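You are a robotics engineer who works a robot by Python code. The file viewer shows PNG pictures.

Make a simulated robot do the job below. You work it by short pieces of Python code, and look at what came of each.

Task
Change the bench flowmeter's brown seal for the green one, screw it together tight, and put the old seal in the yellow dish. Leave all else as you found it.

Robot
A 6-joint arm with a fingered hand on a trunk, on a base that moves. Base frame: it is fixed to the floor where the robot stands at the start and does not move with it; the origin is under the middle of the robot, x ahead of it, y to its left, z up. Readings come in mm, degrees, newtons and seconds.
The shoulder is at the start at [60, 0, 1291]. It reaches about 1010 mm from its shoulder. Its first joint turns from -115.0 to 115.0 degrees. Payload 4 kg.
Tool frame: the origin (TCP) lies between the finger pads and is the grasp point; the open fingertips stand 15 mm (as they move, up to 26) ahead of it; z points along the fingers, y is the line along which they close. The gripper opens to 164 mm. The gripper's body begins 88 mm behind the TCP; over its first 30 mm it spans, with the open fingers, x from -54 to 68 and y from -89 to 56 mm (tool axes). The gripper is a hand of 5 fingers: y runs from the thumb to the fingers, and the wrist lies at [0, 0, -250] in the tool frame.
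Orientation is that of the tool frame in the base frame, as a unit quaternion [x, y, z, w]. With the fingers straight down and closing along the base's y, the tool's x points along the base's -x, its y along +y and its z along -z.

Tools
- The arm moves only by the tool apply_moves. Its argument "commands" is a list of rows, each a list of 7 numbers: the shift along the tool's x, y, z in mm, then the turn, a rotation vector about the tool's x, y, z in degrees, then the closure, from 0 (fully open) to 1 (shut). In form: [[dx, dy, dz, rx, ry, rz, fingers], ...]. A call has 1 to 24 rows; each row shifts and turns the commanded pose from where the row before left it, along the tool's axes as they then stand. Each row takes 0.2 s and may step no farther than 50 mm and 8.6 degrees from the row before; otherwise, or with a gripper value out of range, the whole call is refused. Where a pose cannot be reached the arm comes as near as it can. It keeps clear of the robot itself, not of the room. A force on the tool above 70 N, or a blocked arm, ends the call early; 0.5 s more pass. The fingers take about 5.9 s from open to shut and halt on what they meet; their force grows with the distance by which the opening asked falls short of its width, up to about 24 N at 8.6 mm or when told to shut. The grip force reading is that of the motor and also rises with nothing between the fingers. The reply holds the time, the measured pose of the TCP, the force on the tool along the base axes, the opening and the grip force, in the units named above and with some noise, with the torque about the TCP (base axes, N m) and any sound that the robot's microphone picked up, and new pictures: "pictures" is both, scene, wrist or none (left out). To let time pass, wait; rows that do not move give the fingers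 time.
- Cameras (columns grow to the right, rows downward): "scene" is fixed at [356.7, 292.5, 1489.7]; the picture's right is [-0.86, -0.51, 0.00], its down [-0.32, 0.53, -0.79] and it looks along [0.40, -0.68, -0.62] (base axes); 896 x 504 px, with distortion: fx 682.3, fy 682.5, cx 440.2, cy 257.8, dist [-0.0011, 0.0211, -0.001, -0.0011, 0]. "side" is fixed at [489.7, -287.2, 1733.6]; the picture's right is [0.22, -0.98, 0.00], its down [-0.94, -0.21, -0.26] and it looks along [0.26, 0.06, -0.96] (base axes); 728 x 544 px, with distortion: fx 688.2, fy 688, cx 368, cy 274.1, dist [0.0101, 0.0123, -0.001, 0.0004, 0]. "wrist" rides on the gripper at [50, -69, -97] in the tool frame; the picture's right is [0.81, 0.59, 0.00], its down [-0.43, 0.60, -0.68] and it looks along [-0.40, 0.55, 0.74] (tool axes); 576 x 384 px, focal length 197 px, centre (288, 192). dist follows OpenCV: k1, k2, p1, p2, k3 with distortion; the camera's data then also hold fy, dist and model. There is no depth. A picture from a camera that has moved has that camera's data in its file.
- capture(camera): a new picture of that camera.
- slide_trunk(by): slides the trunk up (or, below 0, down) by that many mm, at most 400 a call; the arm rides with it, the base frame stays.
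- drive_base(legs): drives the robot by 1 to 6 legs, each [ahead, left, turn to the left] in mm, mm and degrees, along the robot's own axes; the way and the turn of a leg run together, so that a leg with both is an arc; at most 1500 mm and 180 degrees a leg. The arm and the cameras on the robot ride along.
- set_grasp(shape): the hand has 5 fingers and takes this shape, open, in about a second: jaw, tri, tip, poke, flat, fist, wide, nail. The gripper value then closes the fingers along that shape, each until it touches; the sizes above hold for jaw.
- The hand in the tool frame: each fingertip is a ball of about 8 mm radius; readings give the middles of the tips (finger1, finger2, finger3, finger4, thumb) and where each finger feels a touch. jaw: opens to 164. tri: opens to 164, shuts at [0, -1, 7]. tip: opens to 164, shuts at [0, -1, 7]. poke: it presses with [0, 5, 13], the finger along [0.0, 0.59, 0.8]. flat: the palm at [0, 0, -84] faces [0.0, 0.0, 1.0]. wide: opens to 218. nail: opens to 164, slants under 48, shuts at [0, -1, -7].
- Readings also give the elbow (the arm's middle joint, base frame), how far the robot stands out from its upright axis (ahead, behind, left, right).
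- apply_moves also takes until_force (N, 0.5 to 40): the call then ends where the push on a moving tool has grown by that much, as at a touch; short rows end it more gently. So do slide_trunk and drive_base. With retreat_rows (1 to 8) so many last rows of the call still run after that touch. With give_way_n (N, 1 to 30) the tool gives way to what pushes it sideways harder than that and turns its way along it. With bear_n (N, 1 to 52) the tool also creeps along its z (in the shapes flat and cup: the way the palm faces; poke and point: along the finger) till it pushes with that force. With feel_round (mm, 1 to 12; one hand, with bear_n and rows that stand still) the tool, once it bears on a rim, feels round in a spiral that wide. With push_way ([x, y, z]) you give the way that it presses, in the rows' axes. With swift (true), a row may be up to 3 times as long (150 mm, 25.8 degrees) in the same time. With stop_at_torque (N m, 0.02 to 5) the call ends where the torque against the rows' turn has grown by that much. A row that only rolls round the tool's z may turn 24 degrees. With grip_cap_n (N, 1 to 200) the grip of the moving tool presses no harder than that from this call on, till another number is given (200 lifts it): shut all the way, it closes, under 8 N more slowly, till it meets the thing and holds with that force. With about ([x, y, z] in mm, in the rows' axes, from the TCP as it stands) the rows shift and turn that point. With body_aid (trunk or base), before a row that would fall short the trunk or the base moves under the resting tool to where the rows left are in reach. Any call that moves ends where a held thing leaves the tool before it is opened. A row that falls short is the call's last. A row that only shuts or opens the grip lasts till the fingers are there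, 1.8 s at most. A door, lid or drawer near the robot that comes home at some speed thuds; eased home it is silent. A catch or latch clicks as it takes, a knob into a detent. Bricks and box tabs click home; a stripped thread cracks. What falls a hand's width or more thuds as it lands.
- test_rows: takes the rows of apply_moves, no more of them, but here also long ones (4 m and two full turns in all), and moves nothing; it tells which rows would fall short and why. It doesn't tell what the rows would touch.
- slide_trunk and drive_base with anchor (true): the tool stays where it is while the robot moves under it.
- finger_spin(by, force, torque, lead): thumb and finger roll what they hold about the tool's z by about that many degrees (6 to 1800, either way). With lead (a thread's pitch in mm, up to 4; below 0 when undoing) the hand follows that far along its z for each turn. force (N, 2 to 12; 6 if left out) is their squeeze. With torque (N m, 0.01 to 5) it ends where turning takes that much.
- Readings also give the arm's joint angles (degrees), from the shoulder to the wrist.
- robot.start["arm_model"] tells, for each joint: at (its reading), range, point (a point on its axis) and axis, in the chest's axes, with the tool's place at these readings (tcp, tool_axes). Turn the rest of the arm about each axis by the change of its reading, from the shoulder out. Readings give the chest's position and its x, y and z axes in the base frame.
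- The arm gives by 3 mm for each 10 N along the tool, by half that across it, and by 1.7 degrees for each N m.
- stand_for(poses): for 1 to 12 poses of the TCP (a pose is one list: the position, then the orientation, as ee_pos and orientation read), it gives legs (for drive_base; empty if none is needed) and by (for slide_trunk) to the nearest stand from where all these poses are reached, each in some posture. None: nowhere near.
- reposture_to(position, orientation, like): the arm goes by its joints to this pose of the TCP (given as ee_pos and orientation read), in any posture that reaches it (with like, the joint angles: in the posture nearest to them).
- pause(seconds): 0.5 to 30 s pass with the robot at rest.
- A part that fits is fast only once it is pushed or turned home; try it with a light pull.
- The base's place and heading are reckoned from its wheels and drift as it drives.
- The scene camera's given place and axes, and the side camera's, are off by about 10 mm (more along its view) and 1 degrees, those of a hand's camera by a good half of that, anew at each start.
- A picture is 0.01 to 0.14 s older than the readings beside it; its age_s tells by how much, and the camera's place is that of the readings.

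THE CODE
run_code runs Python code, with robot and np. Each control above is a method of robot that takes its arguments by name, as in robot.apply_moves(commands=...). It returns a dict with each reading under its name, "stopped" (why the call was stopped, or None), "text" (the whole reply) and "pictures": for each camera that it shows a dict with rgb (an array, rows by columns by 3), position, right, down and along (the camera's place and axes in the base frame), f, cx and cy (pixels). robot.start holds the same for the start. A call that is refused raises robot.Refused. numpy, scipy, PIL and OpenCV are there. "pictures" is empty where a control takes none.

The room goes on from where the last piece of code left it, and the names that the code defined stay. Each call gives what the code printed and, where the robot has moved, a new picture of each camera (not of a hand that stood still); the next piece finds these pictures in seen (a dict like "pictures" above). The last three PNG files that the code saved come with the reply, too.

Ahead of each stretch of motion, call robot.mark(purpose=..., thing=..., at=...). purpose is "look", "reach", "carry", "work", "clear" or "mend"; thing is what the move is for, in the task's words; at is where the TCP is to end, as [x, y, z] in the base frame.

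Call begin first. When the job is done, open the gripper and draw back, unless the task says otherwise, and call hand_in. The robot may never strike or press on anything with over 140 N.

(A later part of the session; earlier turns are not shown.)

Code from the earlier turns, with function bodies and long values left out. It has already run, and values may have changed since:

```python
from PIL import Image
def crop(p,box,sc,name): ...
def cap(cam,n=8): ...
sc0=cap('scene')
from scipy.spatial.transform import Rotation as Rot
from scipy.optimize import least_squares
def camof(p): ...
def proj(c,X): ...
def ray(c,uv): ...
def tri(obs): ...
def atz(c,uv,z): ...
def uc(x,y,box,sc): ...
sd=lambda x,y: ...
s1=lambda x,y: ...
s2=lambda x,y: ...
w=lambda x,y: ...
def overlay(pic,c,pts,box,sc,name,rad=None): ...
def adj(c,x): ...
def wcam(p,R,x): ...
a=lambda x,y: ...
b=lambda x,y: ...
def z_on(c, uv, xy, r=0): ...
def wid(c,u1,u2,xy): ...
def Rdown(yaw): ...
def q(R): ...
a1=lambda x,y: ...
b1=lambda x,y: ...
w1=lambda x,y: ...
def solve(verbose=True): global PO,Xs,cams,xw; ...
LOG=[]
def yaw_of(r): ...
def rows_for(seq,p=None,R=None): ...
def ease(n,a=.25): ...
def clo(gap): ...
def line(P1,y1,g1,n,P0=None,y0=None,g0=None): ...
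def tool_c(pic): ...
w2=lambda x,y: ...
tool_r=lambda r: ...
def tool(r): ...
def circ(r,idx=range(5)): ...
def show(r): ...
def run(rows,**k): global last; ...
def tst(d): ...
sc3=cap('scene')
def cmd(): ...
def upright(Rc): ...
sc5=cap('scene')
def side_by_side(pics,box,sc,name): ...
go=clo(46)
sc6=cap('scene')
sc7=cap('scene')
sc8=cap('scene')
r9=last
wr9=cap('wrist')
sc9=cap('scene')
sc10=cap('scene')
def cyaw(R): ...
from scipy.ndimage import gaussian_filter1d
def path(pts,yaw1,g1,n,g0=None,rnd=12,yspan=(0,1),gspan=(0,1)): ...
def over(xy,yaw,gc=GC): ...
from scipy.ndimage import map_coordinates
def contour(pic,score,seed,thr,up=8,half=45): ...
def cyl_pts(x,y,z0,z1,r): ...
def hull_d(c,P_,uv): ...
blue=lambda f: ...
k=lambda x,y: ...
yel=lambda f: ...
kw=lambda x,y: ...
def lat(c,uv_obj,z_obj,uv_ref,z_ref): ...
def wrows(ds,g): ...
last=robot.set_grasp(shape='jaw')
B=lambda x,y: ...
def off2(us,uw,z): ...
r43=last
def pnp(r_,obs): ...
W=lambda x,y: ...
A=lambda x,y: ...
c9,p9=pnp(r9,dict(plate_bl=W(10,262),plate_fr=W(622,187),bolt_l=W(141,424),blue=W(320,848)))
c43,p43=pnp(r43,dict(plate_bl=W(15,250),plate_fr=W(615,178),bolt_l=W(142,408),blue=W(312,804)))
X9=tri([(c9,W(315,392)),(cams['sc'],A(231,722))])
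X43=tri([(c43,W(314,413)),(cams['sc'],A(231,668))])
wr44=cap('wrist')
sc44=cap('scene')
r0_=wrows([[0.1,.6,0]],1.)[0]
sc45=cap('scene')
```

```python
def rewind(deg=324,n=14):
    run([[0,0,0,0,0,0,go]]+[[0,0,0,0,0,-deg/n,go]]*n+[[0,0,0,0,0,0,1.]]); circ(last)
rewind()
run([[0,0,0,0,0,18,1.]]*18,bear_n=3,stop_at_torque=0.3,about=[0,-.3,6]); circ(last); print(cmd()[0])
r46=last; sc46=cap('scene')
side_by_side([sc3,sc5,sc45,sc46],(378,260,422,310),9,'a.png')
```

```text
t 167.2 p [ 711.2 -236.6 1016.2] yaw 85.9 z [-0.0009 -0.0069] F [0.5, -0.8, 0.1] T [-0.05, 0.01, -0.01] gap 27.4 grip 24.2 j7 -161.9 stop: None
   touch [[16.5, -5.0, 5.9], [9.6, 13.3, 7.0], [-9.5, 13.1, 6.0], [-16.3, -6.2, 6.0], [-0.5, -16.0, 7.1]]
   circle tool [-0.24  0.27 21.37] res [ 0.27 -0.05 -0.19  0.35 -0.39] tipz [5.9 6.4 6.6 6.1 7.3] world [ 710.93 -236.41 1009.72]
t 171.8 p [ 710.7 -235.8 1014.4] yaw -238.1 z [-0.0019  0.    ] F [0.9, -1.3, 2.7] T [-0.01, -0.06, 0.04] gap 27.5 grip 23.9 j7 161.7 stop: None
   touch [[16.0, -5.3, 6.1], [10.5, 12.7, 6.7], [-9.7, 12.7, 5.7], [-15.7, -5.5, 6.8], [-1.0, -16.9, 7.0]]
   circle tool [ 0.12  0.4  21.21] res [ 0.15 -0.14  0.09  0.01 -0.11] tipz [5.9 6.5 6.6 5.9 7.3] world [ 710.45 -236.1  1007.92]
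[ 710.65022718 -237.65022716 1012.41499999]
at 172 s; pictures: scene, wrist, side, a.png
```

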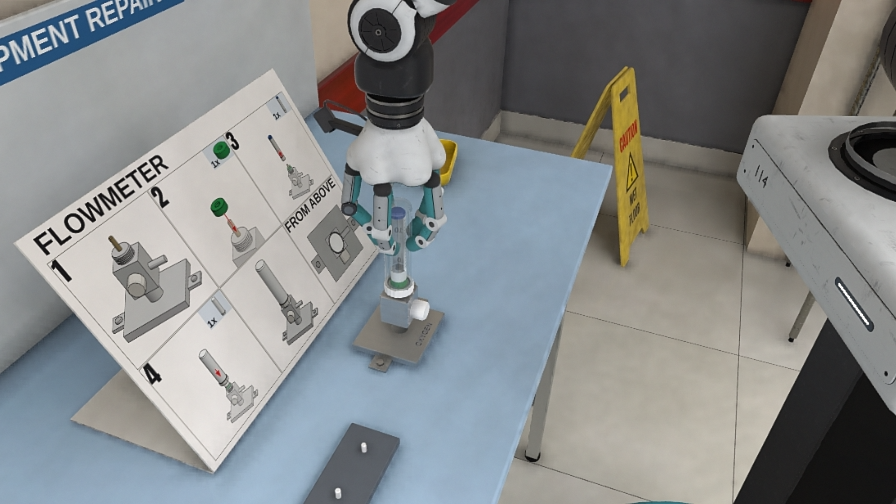

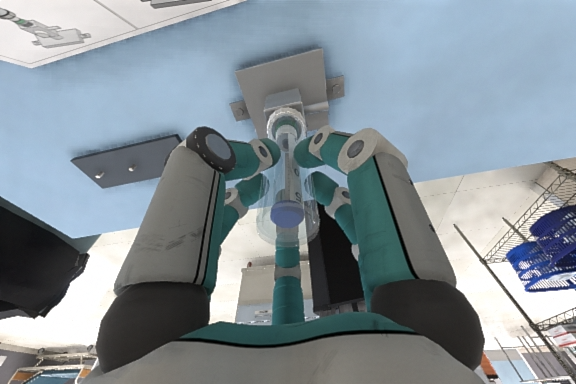

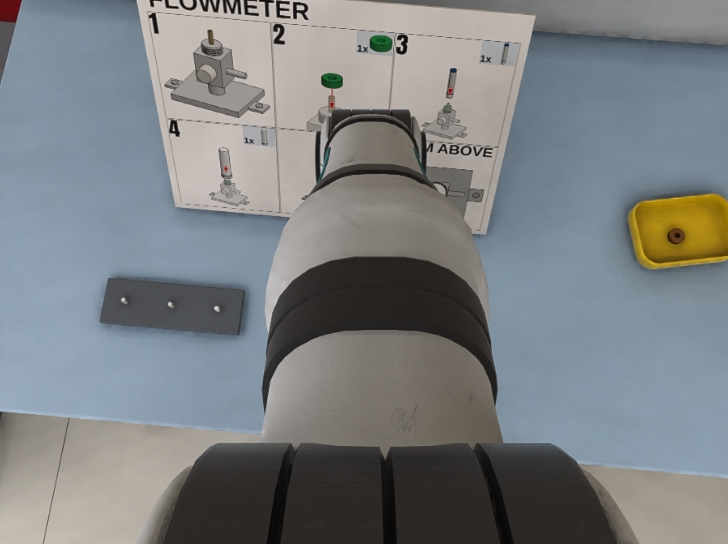

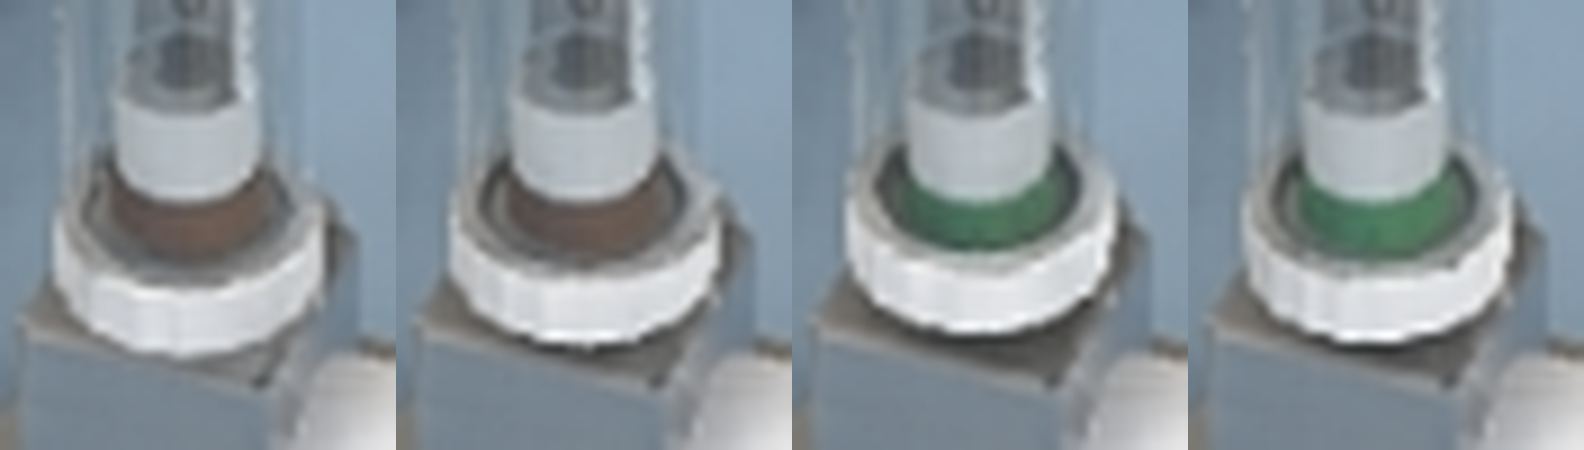

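```python
rewind()
run([[0,0,0,0,0,18,1.]]*13+[[0,0,0,0,0,10,1.]]*9,bear_n=3,stop_at_torque=0.2); circ(last); print(cmd()[0])
r47=last; sc47=cap('scene')
side_by_side([sc3,sc5,sc46,sc47],(378,260,422,310),9,'a.png')
```

```text
t 178.3 p [ 710.2 -237.9 1012.2] yaw 85.7 z [-0.0044 -0.0055] F [-0.3, -1.0, 0.5] T [-0.03, 0.04, -0.03] gap 29.3 grip 23.5 j7 -161.8 stop: None
   touch [[15.9, -4.8, 5.7], [9.5, 13.2, 6.4], [-9.9, 13.0, 6.2], [-17.1, -5.1, 5.6], [0.2, -16.5, 6.4]]
   circle tool [-0.31 -0.09 21.6 ] res [-0.02  0.12 -0.17  0.16 -0.08] tipz [5.9 6.5 6.6 6.1 6.4] world [ 710.31 -237.62 1005.88]
t 183.6 p [ 711.5 -236.1 1009.7] yaw -238.4 z [-0.0028 -0.0069] F [2.5, -0.1, 3.0] T [-0.03, -0.01, 0.04] gap 29.3 grip 24.1 j7 162.5 stop: None
   touch [[15.8, -4.2, 4.9], [10.0, 12.9, 7.1], [-9.6, 13.0, 6.2], [-17.1, -4.2, 5.4], [0.2, -15.8, 6.1]]
   circle tool [-0.35 -0.26 21.37] res [-0.28  0.5  -0.5   0.3  -0.02] tipz [6.7 6.5 6.  6.1 6.4] world [ 711.5  -235.75 1003.35]
[ 710.9        -237.70022384 1007.265     ]
at 184 s; pictures: scene, wrist, side, a.png
```

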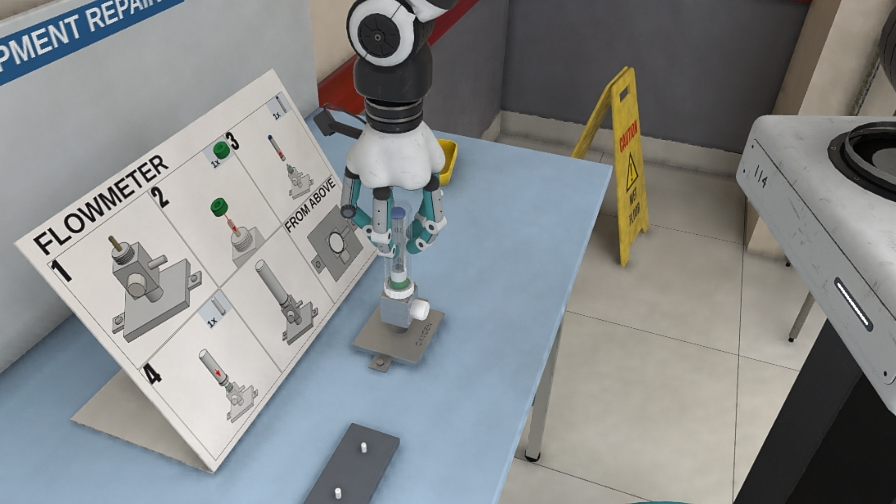

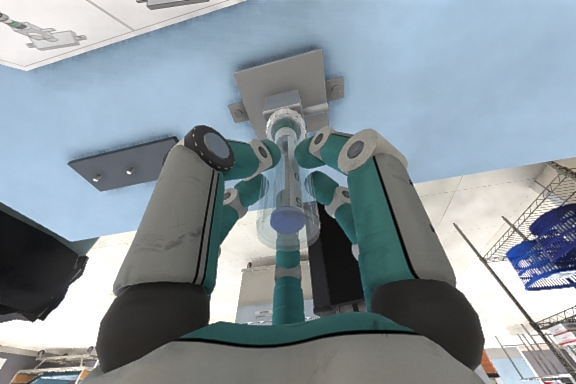

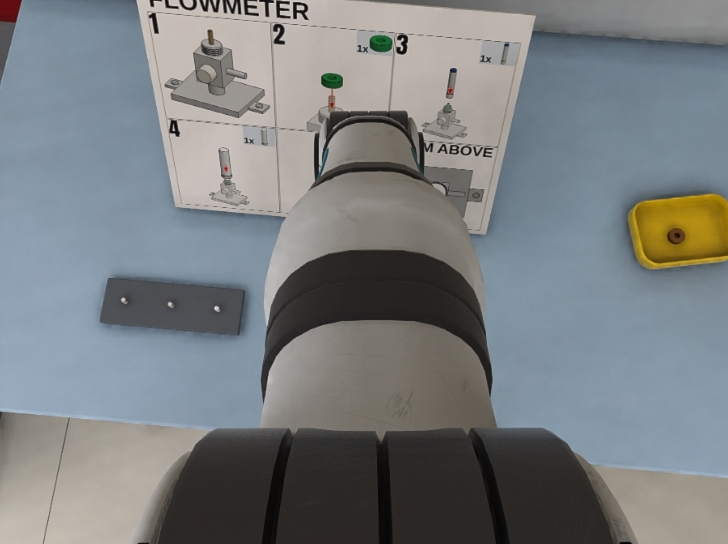

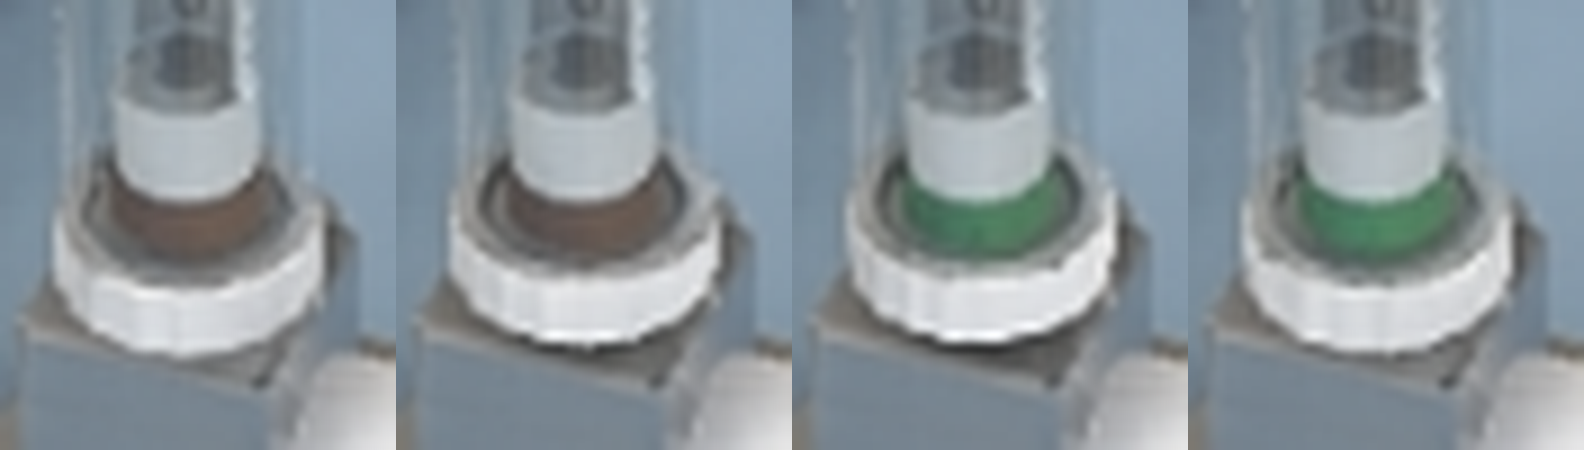

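```python
rewind(216,9)
run([[0,0,0,0,0,6,1.]]*24,bear_n=3,stop_at_torque=0.25); print(cmd()[0],cyaw(cmd()[1])); print(last['text'])
r48=last; sc48=cap('scene'); wr48=cap('wrist')
side_by_side([sc3,sc47,sc48],(378,260,422,310),11,'a.png')
```

```text
t 188.4 p [ 709.4 -236.8 1008.2] yaw -22.2 z [ 0.0025 -0.0017] F [-1.0, 0.7, 0.1] T [-0.02, 0.01, -0.03] gap 29.3 grip 19.1 j7 -54.0 stop: None
   touch [[16.8, -5.1, 6.6], [10.5, 13.2, 6.6], [-9.9, 13.0, 6.1], [-16.1, -5.6, 6.1], [-0.4, -17.0, 6.0]]
   circle tool [-0.66 -0.42 21.47] res [-0.65  0.77 -0.57  0.12  0.33] tipz [6.  6.1 6.6 6.9 6.2] world [ 709.87 -237.46 1001.85]
t 193.1 p [ 710.3 -236.1 1006.5] yaw -128.9 z [-0.0043 -0.0001] F [1.3, -0.5, 0.3] T [0.08, 0.03, 0.19] gap 29.2 grip 23.9 j7 52.0 stop: stopped in row 19: the torque grew by the amount asked; the commanded pose is now the measured one
   touch [[16.2, -6.1, 6.3], [11.2, 12.9, 4.7], [-9.2, 12.8, 6.2], [-16.7, -4.9, 6.3], [-1.2, -17.6, 6.7]]
   stopped in row 19 the torque grew by the amount asked; the commanded pose is now the measured one
[ 710.87050352 -238.16157048 1005.6649568 ] -129.31339391451033
t: 193.1
ee_pos: [711.6, -237.3, 1006.5]
orientation: [0.902, 0.432, -0.002, -0.003]
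wrist_force: [1.3, -0.5, 0.3]
torque: [0.08, 0.03, 0.19]
finger_gap: 29.2
grasp_force: 23.9
shape: jaw
fingertips: [[19.4, -7.9, 6.0], [12.6, 17.9, 6.7], [-11.0, 16.9, 6.5], [-20.5, -6.8, 5.3], [0.3, -20.7, 5.7]]
touch: [[16.2, -6.1, 6.3], [11.2, 12.9, 4.7], [-9.2, 12.8, 6.2], [-16.7, -4.9, 6.3], [-1.2, -17.6, 6.7]]
joint angles: [16.3, 32.1, 0.0, 113.4, 0.4, 34.7, 52.0]
elbow: [456.4, -300.1, 1567.1]
joints allow a turn about the tool's z of: [120.0, -220.0]
trunk travel left (down, up): [-819.0, 171.0]
robot x, y, heading: [189.4, -379.9, 29.8]
stands out: [584.0, 322.0, 308.0, 308.0]
chest position: [192.1, -380.5, 1291.5]
chest axes: [[0.8685, 0.4956, -0.0016], [-0.4956, 0.8685, -0.0002], [0.0013, 0.0009, 1.0]]
stopped in row 19: the torque grew by the amount asked; the commanded pose is now the measured one
at 193 s; pictures: scene, wrist, side, a.png
```

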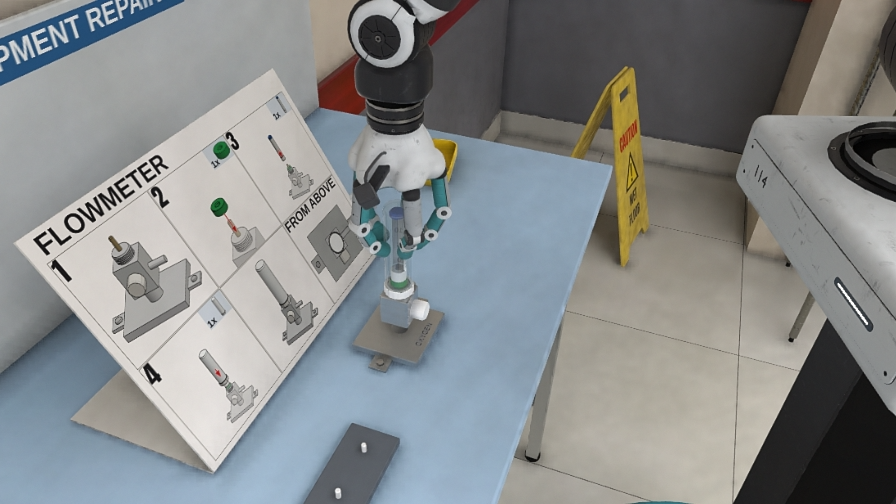

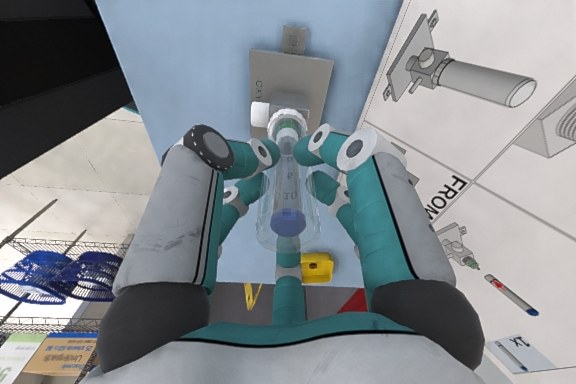

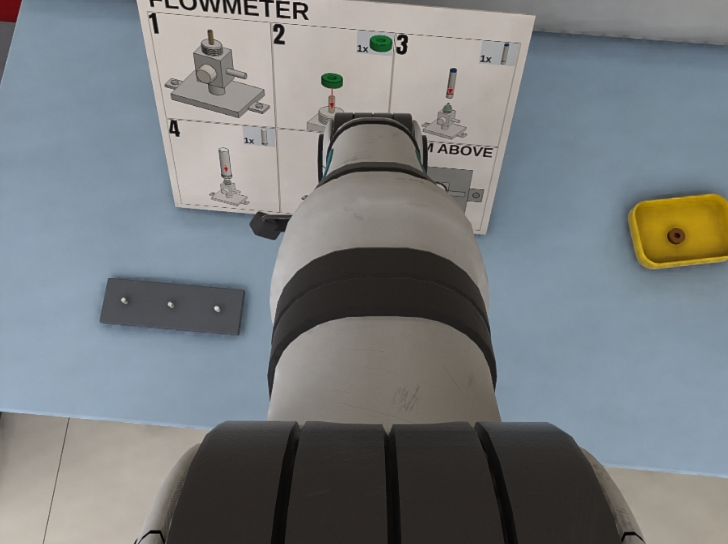

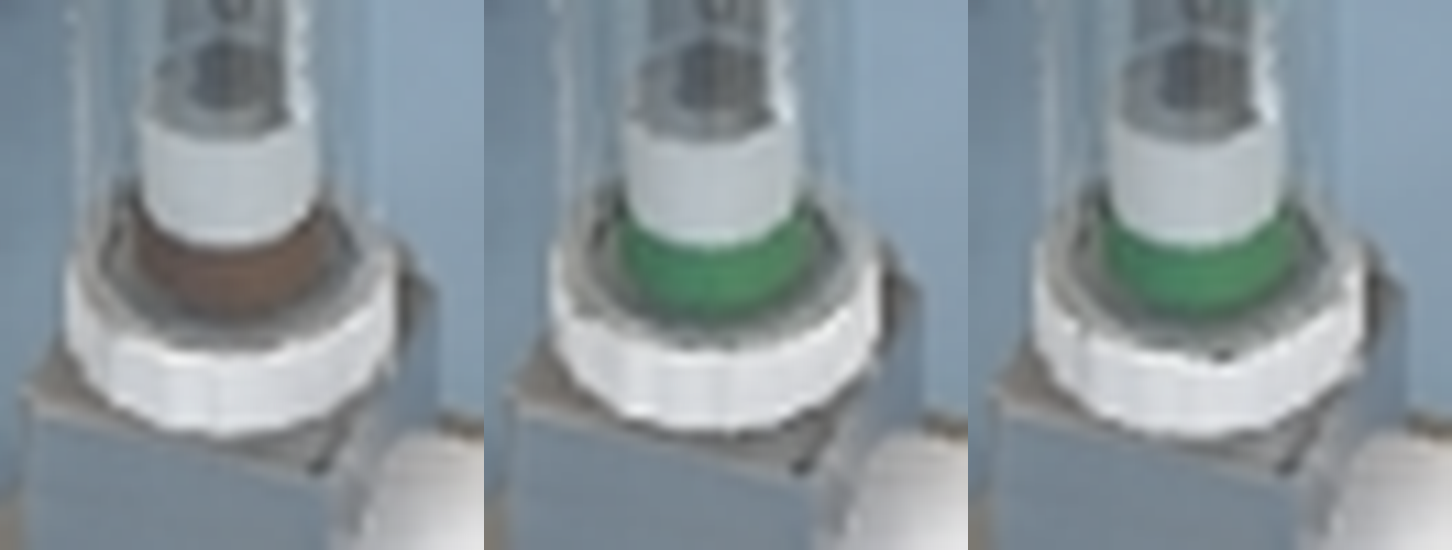

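```python
run([[0,0,0,0,0,1,1.]]*14,stop_at_torque=0.22); print(cyaw(cmd()[1])); print(last['fingertips'])
r49=last; sc49=cap('scene'); wr49=cap('wrist')
side_by_side([sc0,sc48,sc49],(378,260,422,310),11,'a.png')
def ang(r_): 
    T_=np.array(r_['fingertips']); return np.degrees(np.arctan2(T_[:,1],T_[:,0]))
print((ang(r49)-ang(r48)).mean(),(ang(r48)-ang(LOG[-3])).mean())
```

```text
t 196.3 p [ 710.3 -235.  1006.6] yaw -136.8 z [-0.0063  0.0021] F [0.2, -0.3, 0.9] T [0.1, -0.01, 0.39] gap 29.1 grip 23.9 j7 59.9 stop: stopped in row 10: the torque grew by the amount asked; the commanded pose is now the measured one
   touch [[16.0, -5.1, 5.8], [10.7, 11.9, 6.2], [-9.7, 12.4, 5.3], [-16.1, -5.2, 5.9], [0.4, -17.1, 5.7]]
   stopped in row 10 the torque grew by the amount asked; the commanded pose is now the measured one
-137.2951696254925
[[19.4, -7.9, 6.0], [13.8, 17.4, 6.0], [-11.0, 16.9, 6.5], [-20.5, -6.8, 5.3], [0.3, -20.7, 5.7]]
-0.6551868541732887 -0.5781540327107862
at 196 s; pictures: scene, wrist, side, a.png
```

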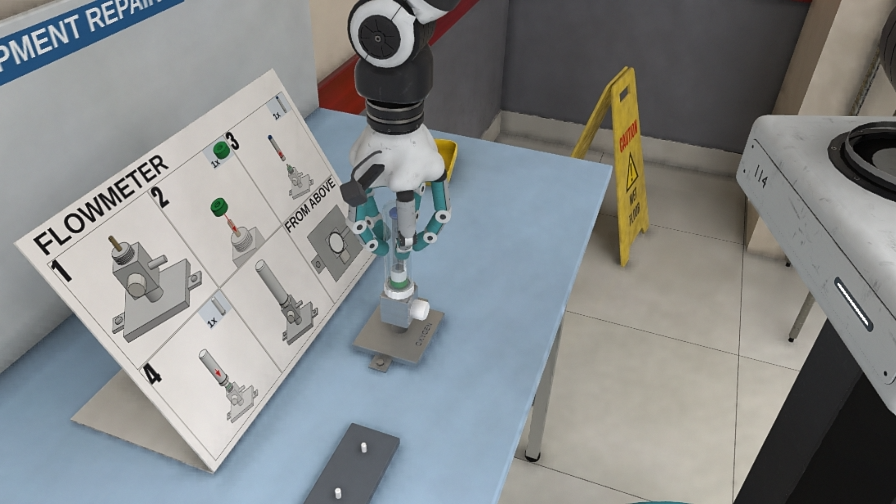

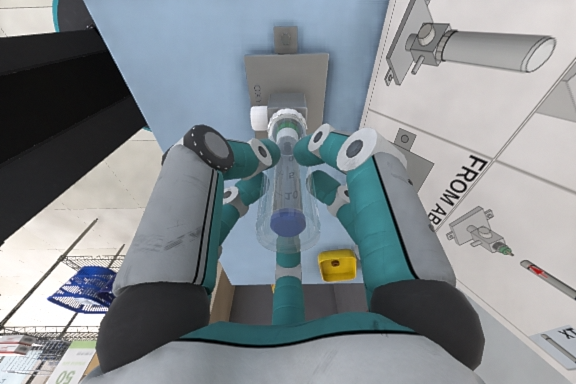

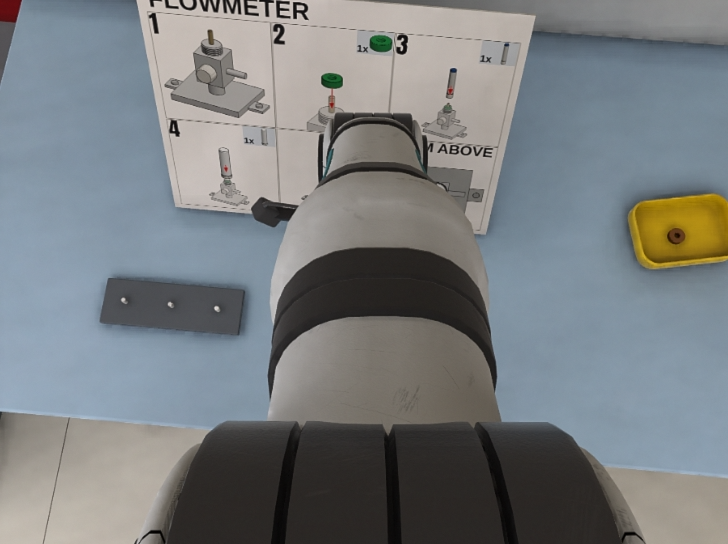

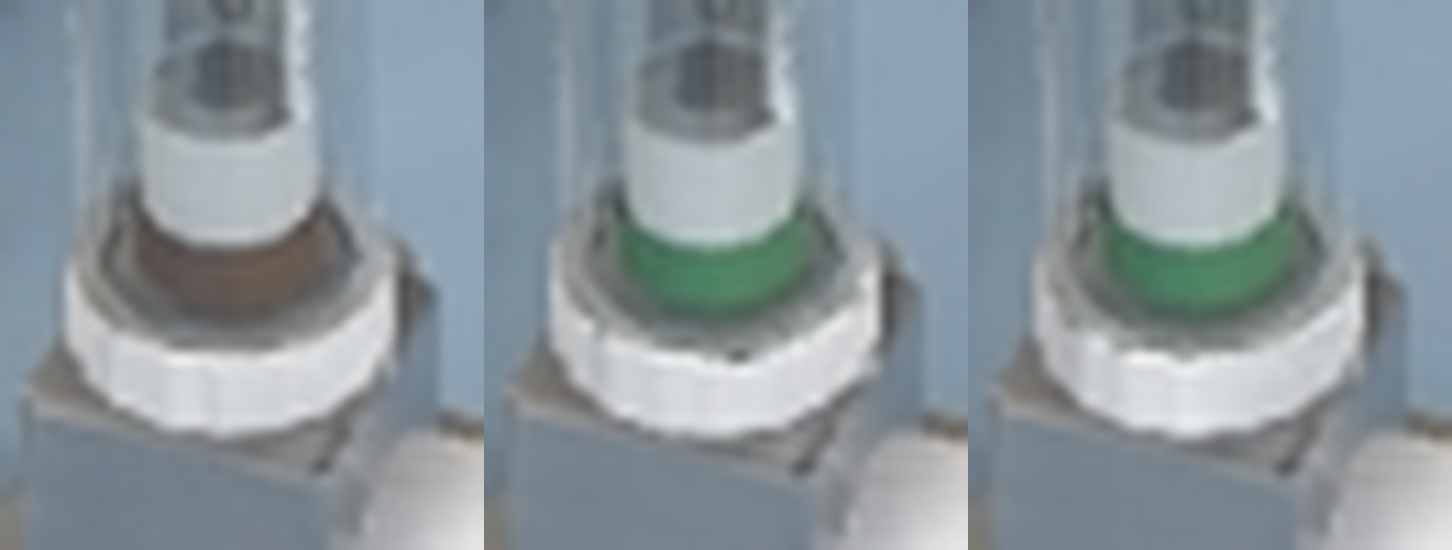

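```python
c=cams['sc']; AXV=Xs['pin'][:2]
def edge_z(pic,r,z0,sign,az=np.arange(-50,51,2.),span=1.6):
    L=pic['f32'].mean(2); a=np.radians(124+az); zs=np.arange(z0-span-1.5,z0+span+1.5,.02)
    prof=[]
    for z in zs:
        uv=proj(c,np.c_[AXV[0]+r*np.cos(a),AXV[1]+r*np.sin(a),z+0*a])
        prof.append(map_coordinates(L,[uv[:,1]-.5,uv[:,0]-.5],order=1).mean())
    g_=gaussian_filter1d(np.array(prof),25,order=1,mode='nearest')*sign
    return zs[np.argmax(g_)]
out=[(0,sc0),(0,sc3),(325.8,sc5),(487.6,sc6),(649.7,sc7),(811.8,sc8),(973.8,sc9),(973.8,sc10)]
inn=[(0,sc44),(324.2,sc45),(648.2,sc46),(972.3,sc47),(1078.5,sc48),(1085.5,sc49)]
zo=np.array([edge_z(p_,18.3,925+t_/220,1) for t_,p_ in out]); zi=np.array([edge_z(p_,18.3,925+(1080-t_)/220,1) for t_,p_ in inn])
to=np.array([t_ for t_,_ in out]); ti=np.array([t_ for t_,_ in inn])
print(np.c_[to,zo]); print(np.c_[ti,zi])
Am=np.r_[np.c_[to,np.ones(8),np.zeros(8)],np.c_[-ti,np.zeros(6),np.ones(6)]]; x,*_=np.linalg.lstsq(Am,np.r_[zo,zi],rcond=None)
print('pitch',x[0]*360,'total',(x[2]-x[1])/x[0],'res',(Am@x-np.r_[zo,zi]).round(2))
side_by_side([wr48,wr49],(260,98,316,150),13,'b.png')
```

```text
[[  0.         926.3       ]
 [  0.         926.26      ]
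 [325.8        928.14090909]
 [487.6        928.65636364]
 [649.7        929.89318182]
 [811.8        930.49      ]
 [973.8        931.44636364]
 [973.8        931.44636364]]
[[   0.          931.90909091]
 [ 324.2         930.09545455]
 [ 648.2         928.42272727]
 [ 972.3         926.70954545]
 [1078.5         926.08681818]
 [1085.5         926.155     ]]
pitch 1.9079315831347972 total 1052.3306525542093 res [-0.02  0.02 -0.13  0.21 -0.17  0.09 -0.   -0.   -0.05  0.05  0.   -0.    0.06 -0.05]
at 196 s; pictures: b.png
```

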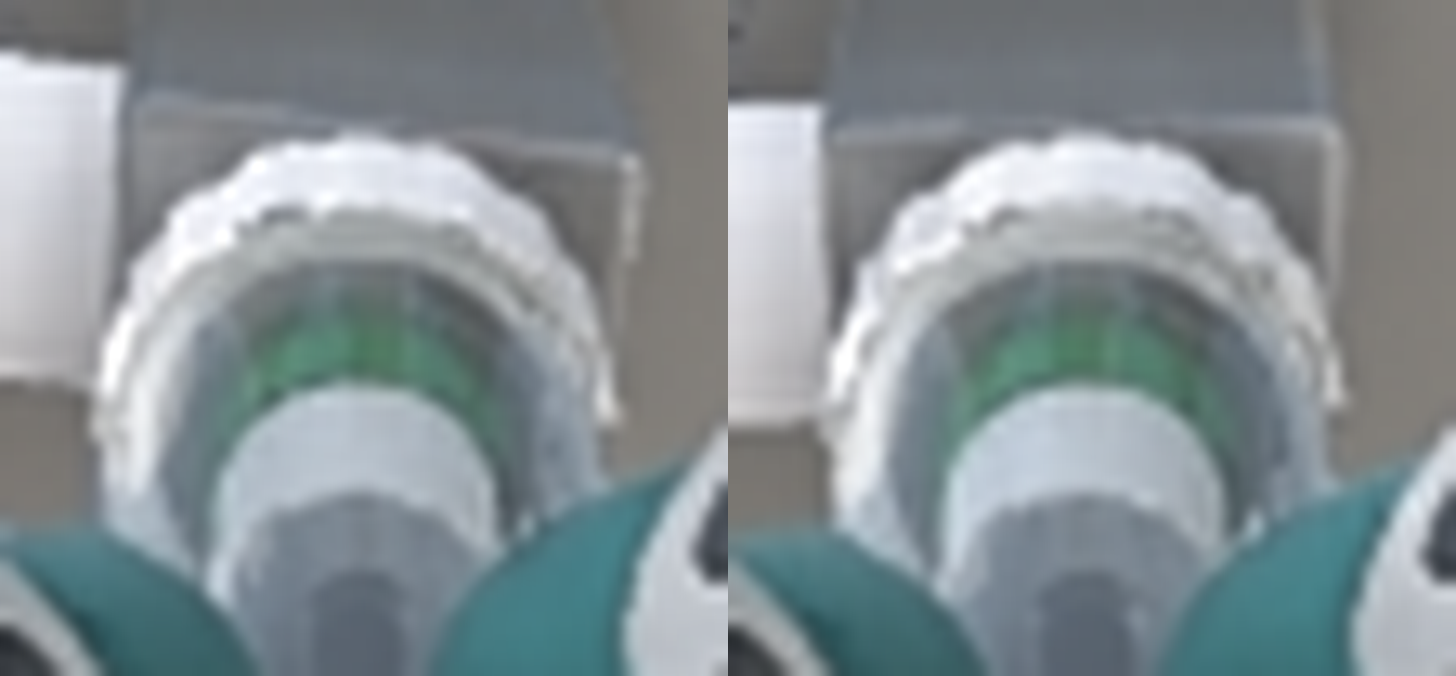

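```python
robot.mark(purpose='clear',thing='flowmeter cover',at=[620,-400,1120])
run([[0,0,0,0,0,0,clo(52)]])
run(path([[None,None,1105],[620,-400,1120]],None,clo(125),14,g0=clo(56),rnd=12))
scE=cap('scene'); sdE=cap('side')
side_by_side([sc0,scE],(340,185,460,385),5,'a.png')
side_by_side([sc0,scE],(290,410,420,504),5,'b.png')
d=np.abs(scE['f32']/scE['f32'][300:500,150:500].mean()-sc0['f32']/sc0['f32'][300:500,150:500].mean()).mean(2)
Image.fromarray(np.clip(d*500,0,255).astype(np.uint8)).save('c.png')
print([r_['text'] for r_ in LOG if 'sound' in r_['text'] or 'heard' in r_['text']])
```

```text
t 198.3 p [ 711.8 -236.1 1006.1] yaw -137.6 z [-0.0062  0.0024] F [-0.1, 0.2, -0.3] T [0.01, 0.01, -0.03] gap 52.3 grip 0.0 j7 60.7 stop: None
   mean force [0.04, -0.21, 0.35]
t 201.6 p [ 619.4 -398.  1120.6] yaw -137.5 z [ 0.0019 -0.0038] F [-0.2, -0.4, 0.6] T [-0.01, 0.01, 0.01] gap 116.7 grip 0.0 j7 40.2 stop: None
[]
at 202 s; pictures: scene, wrist, side, a.png, b.png, c.png
```

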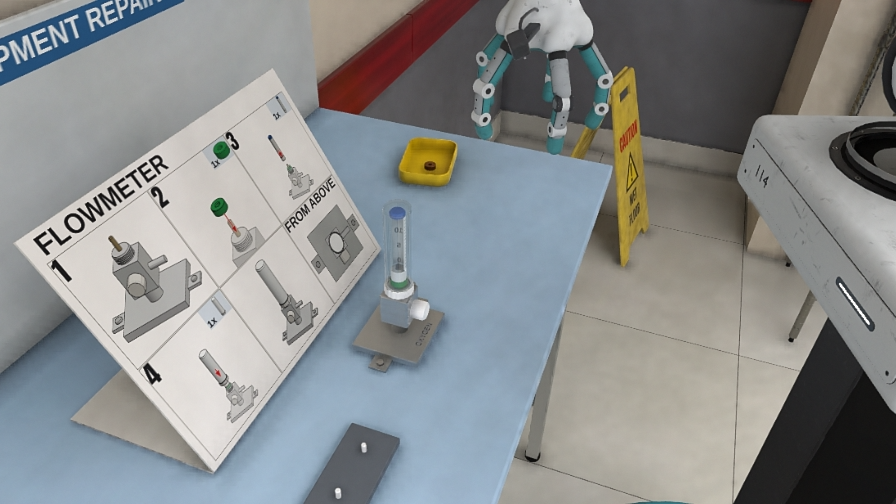

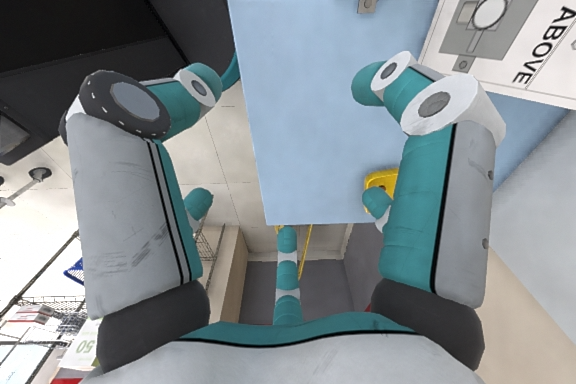

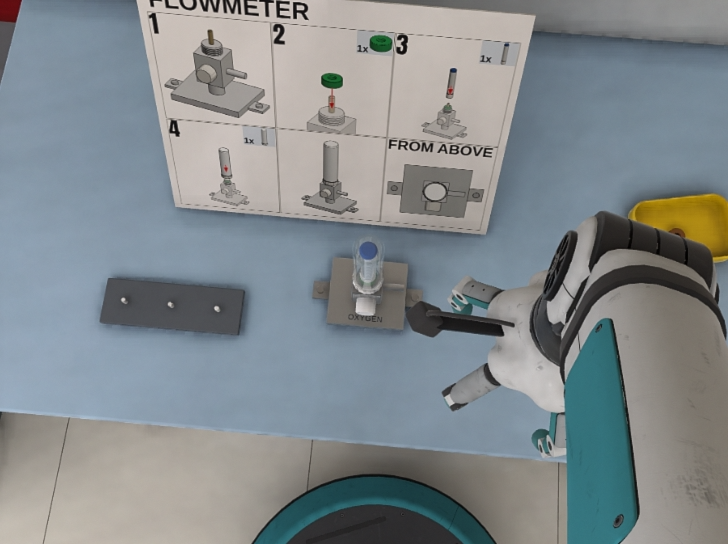

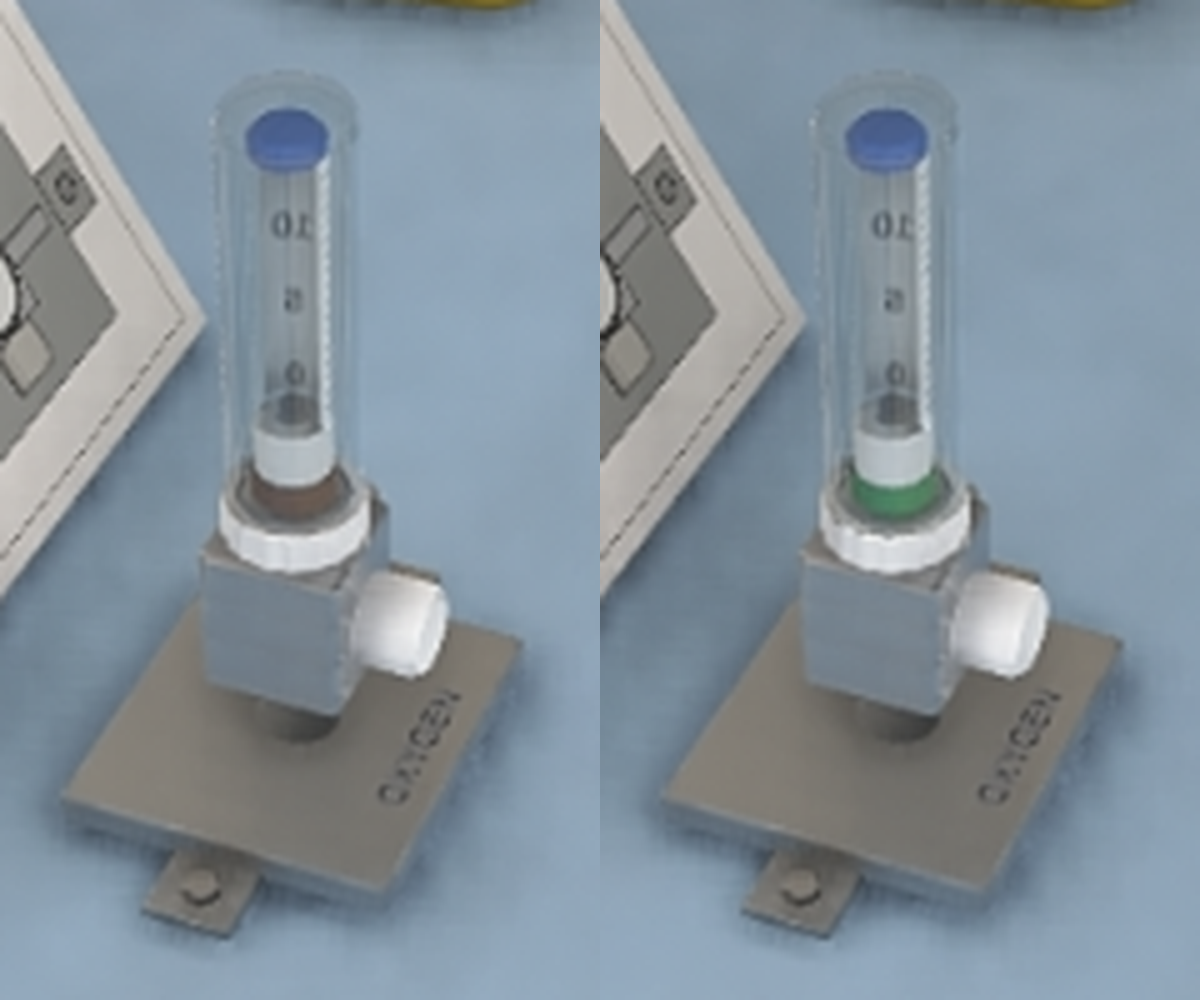

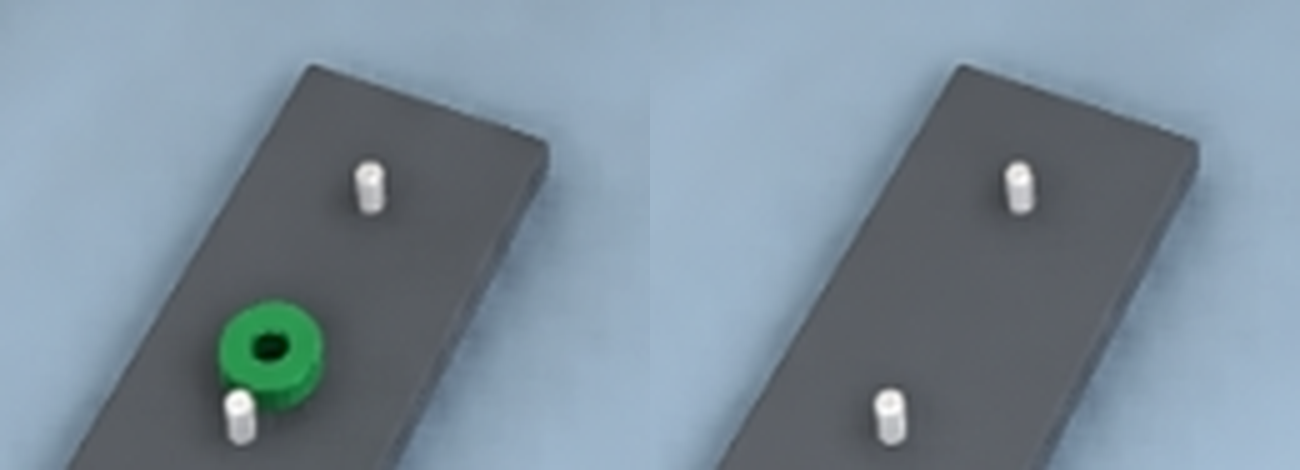

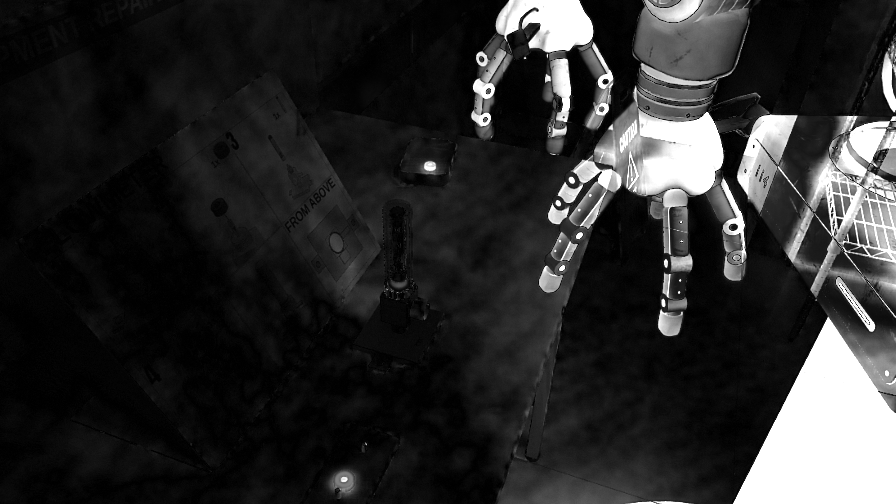

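Request:
hand_in()

```text
Handed in.
```

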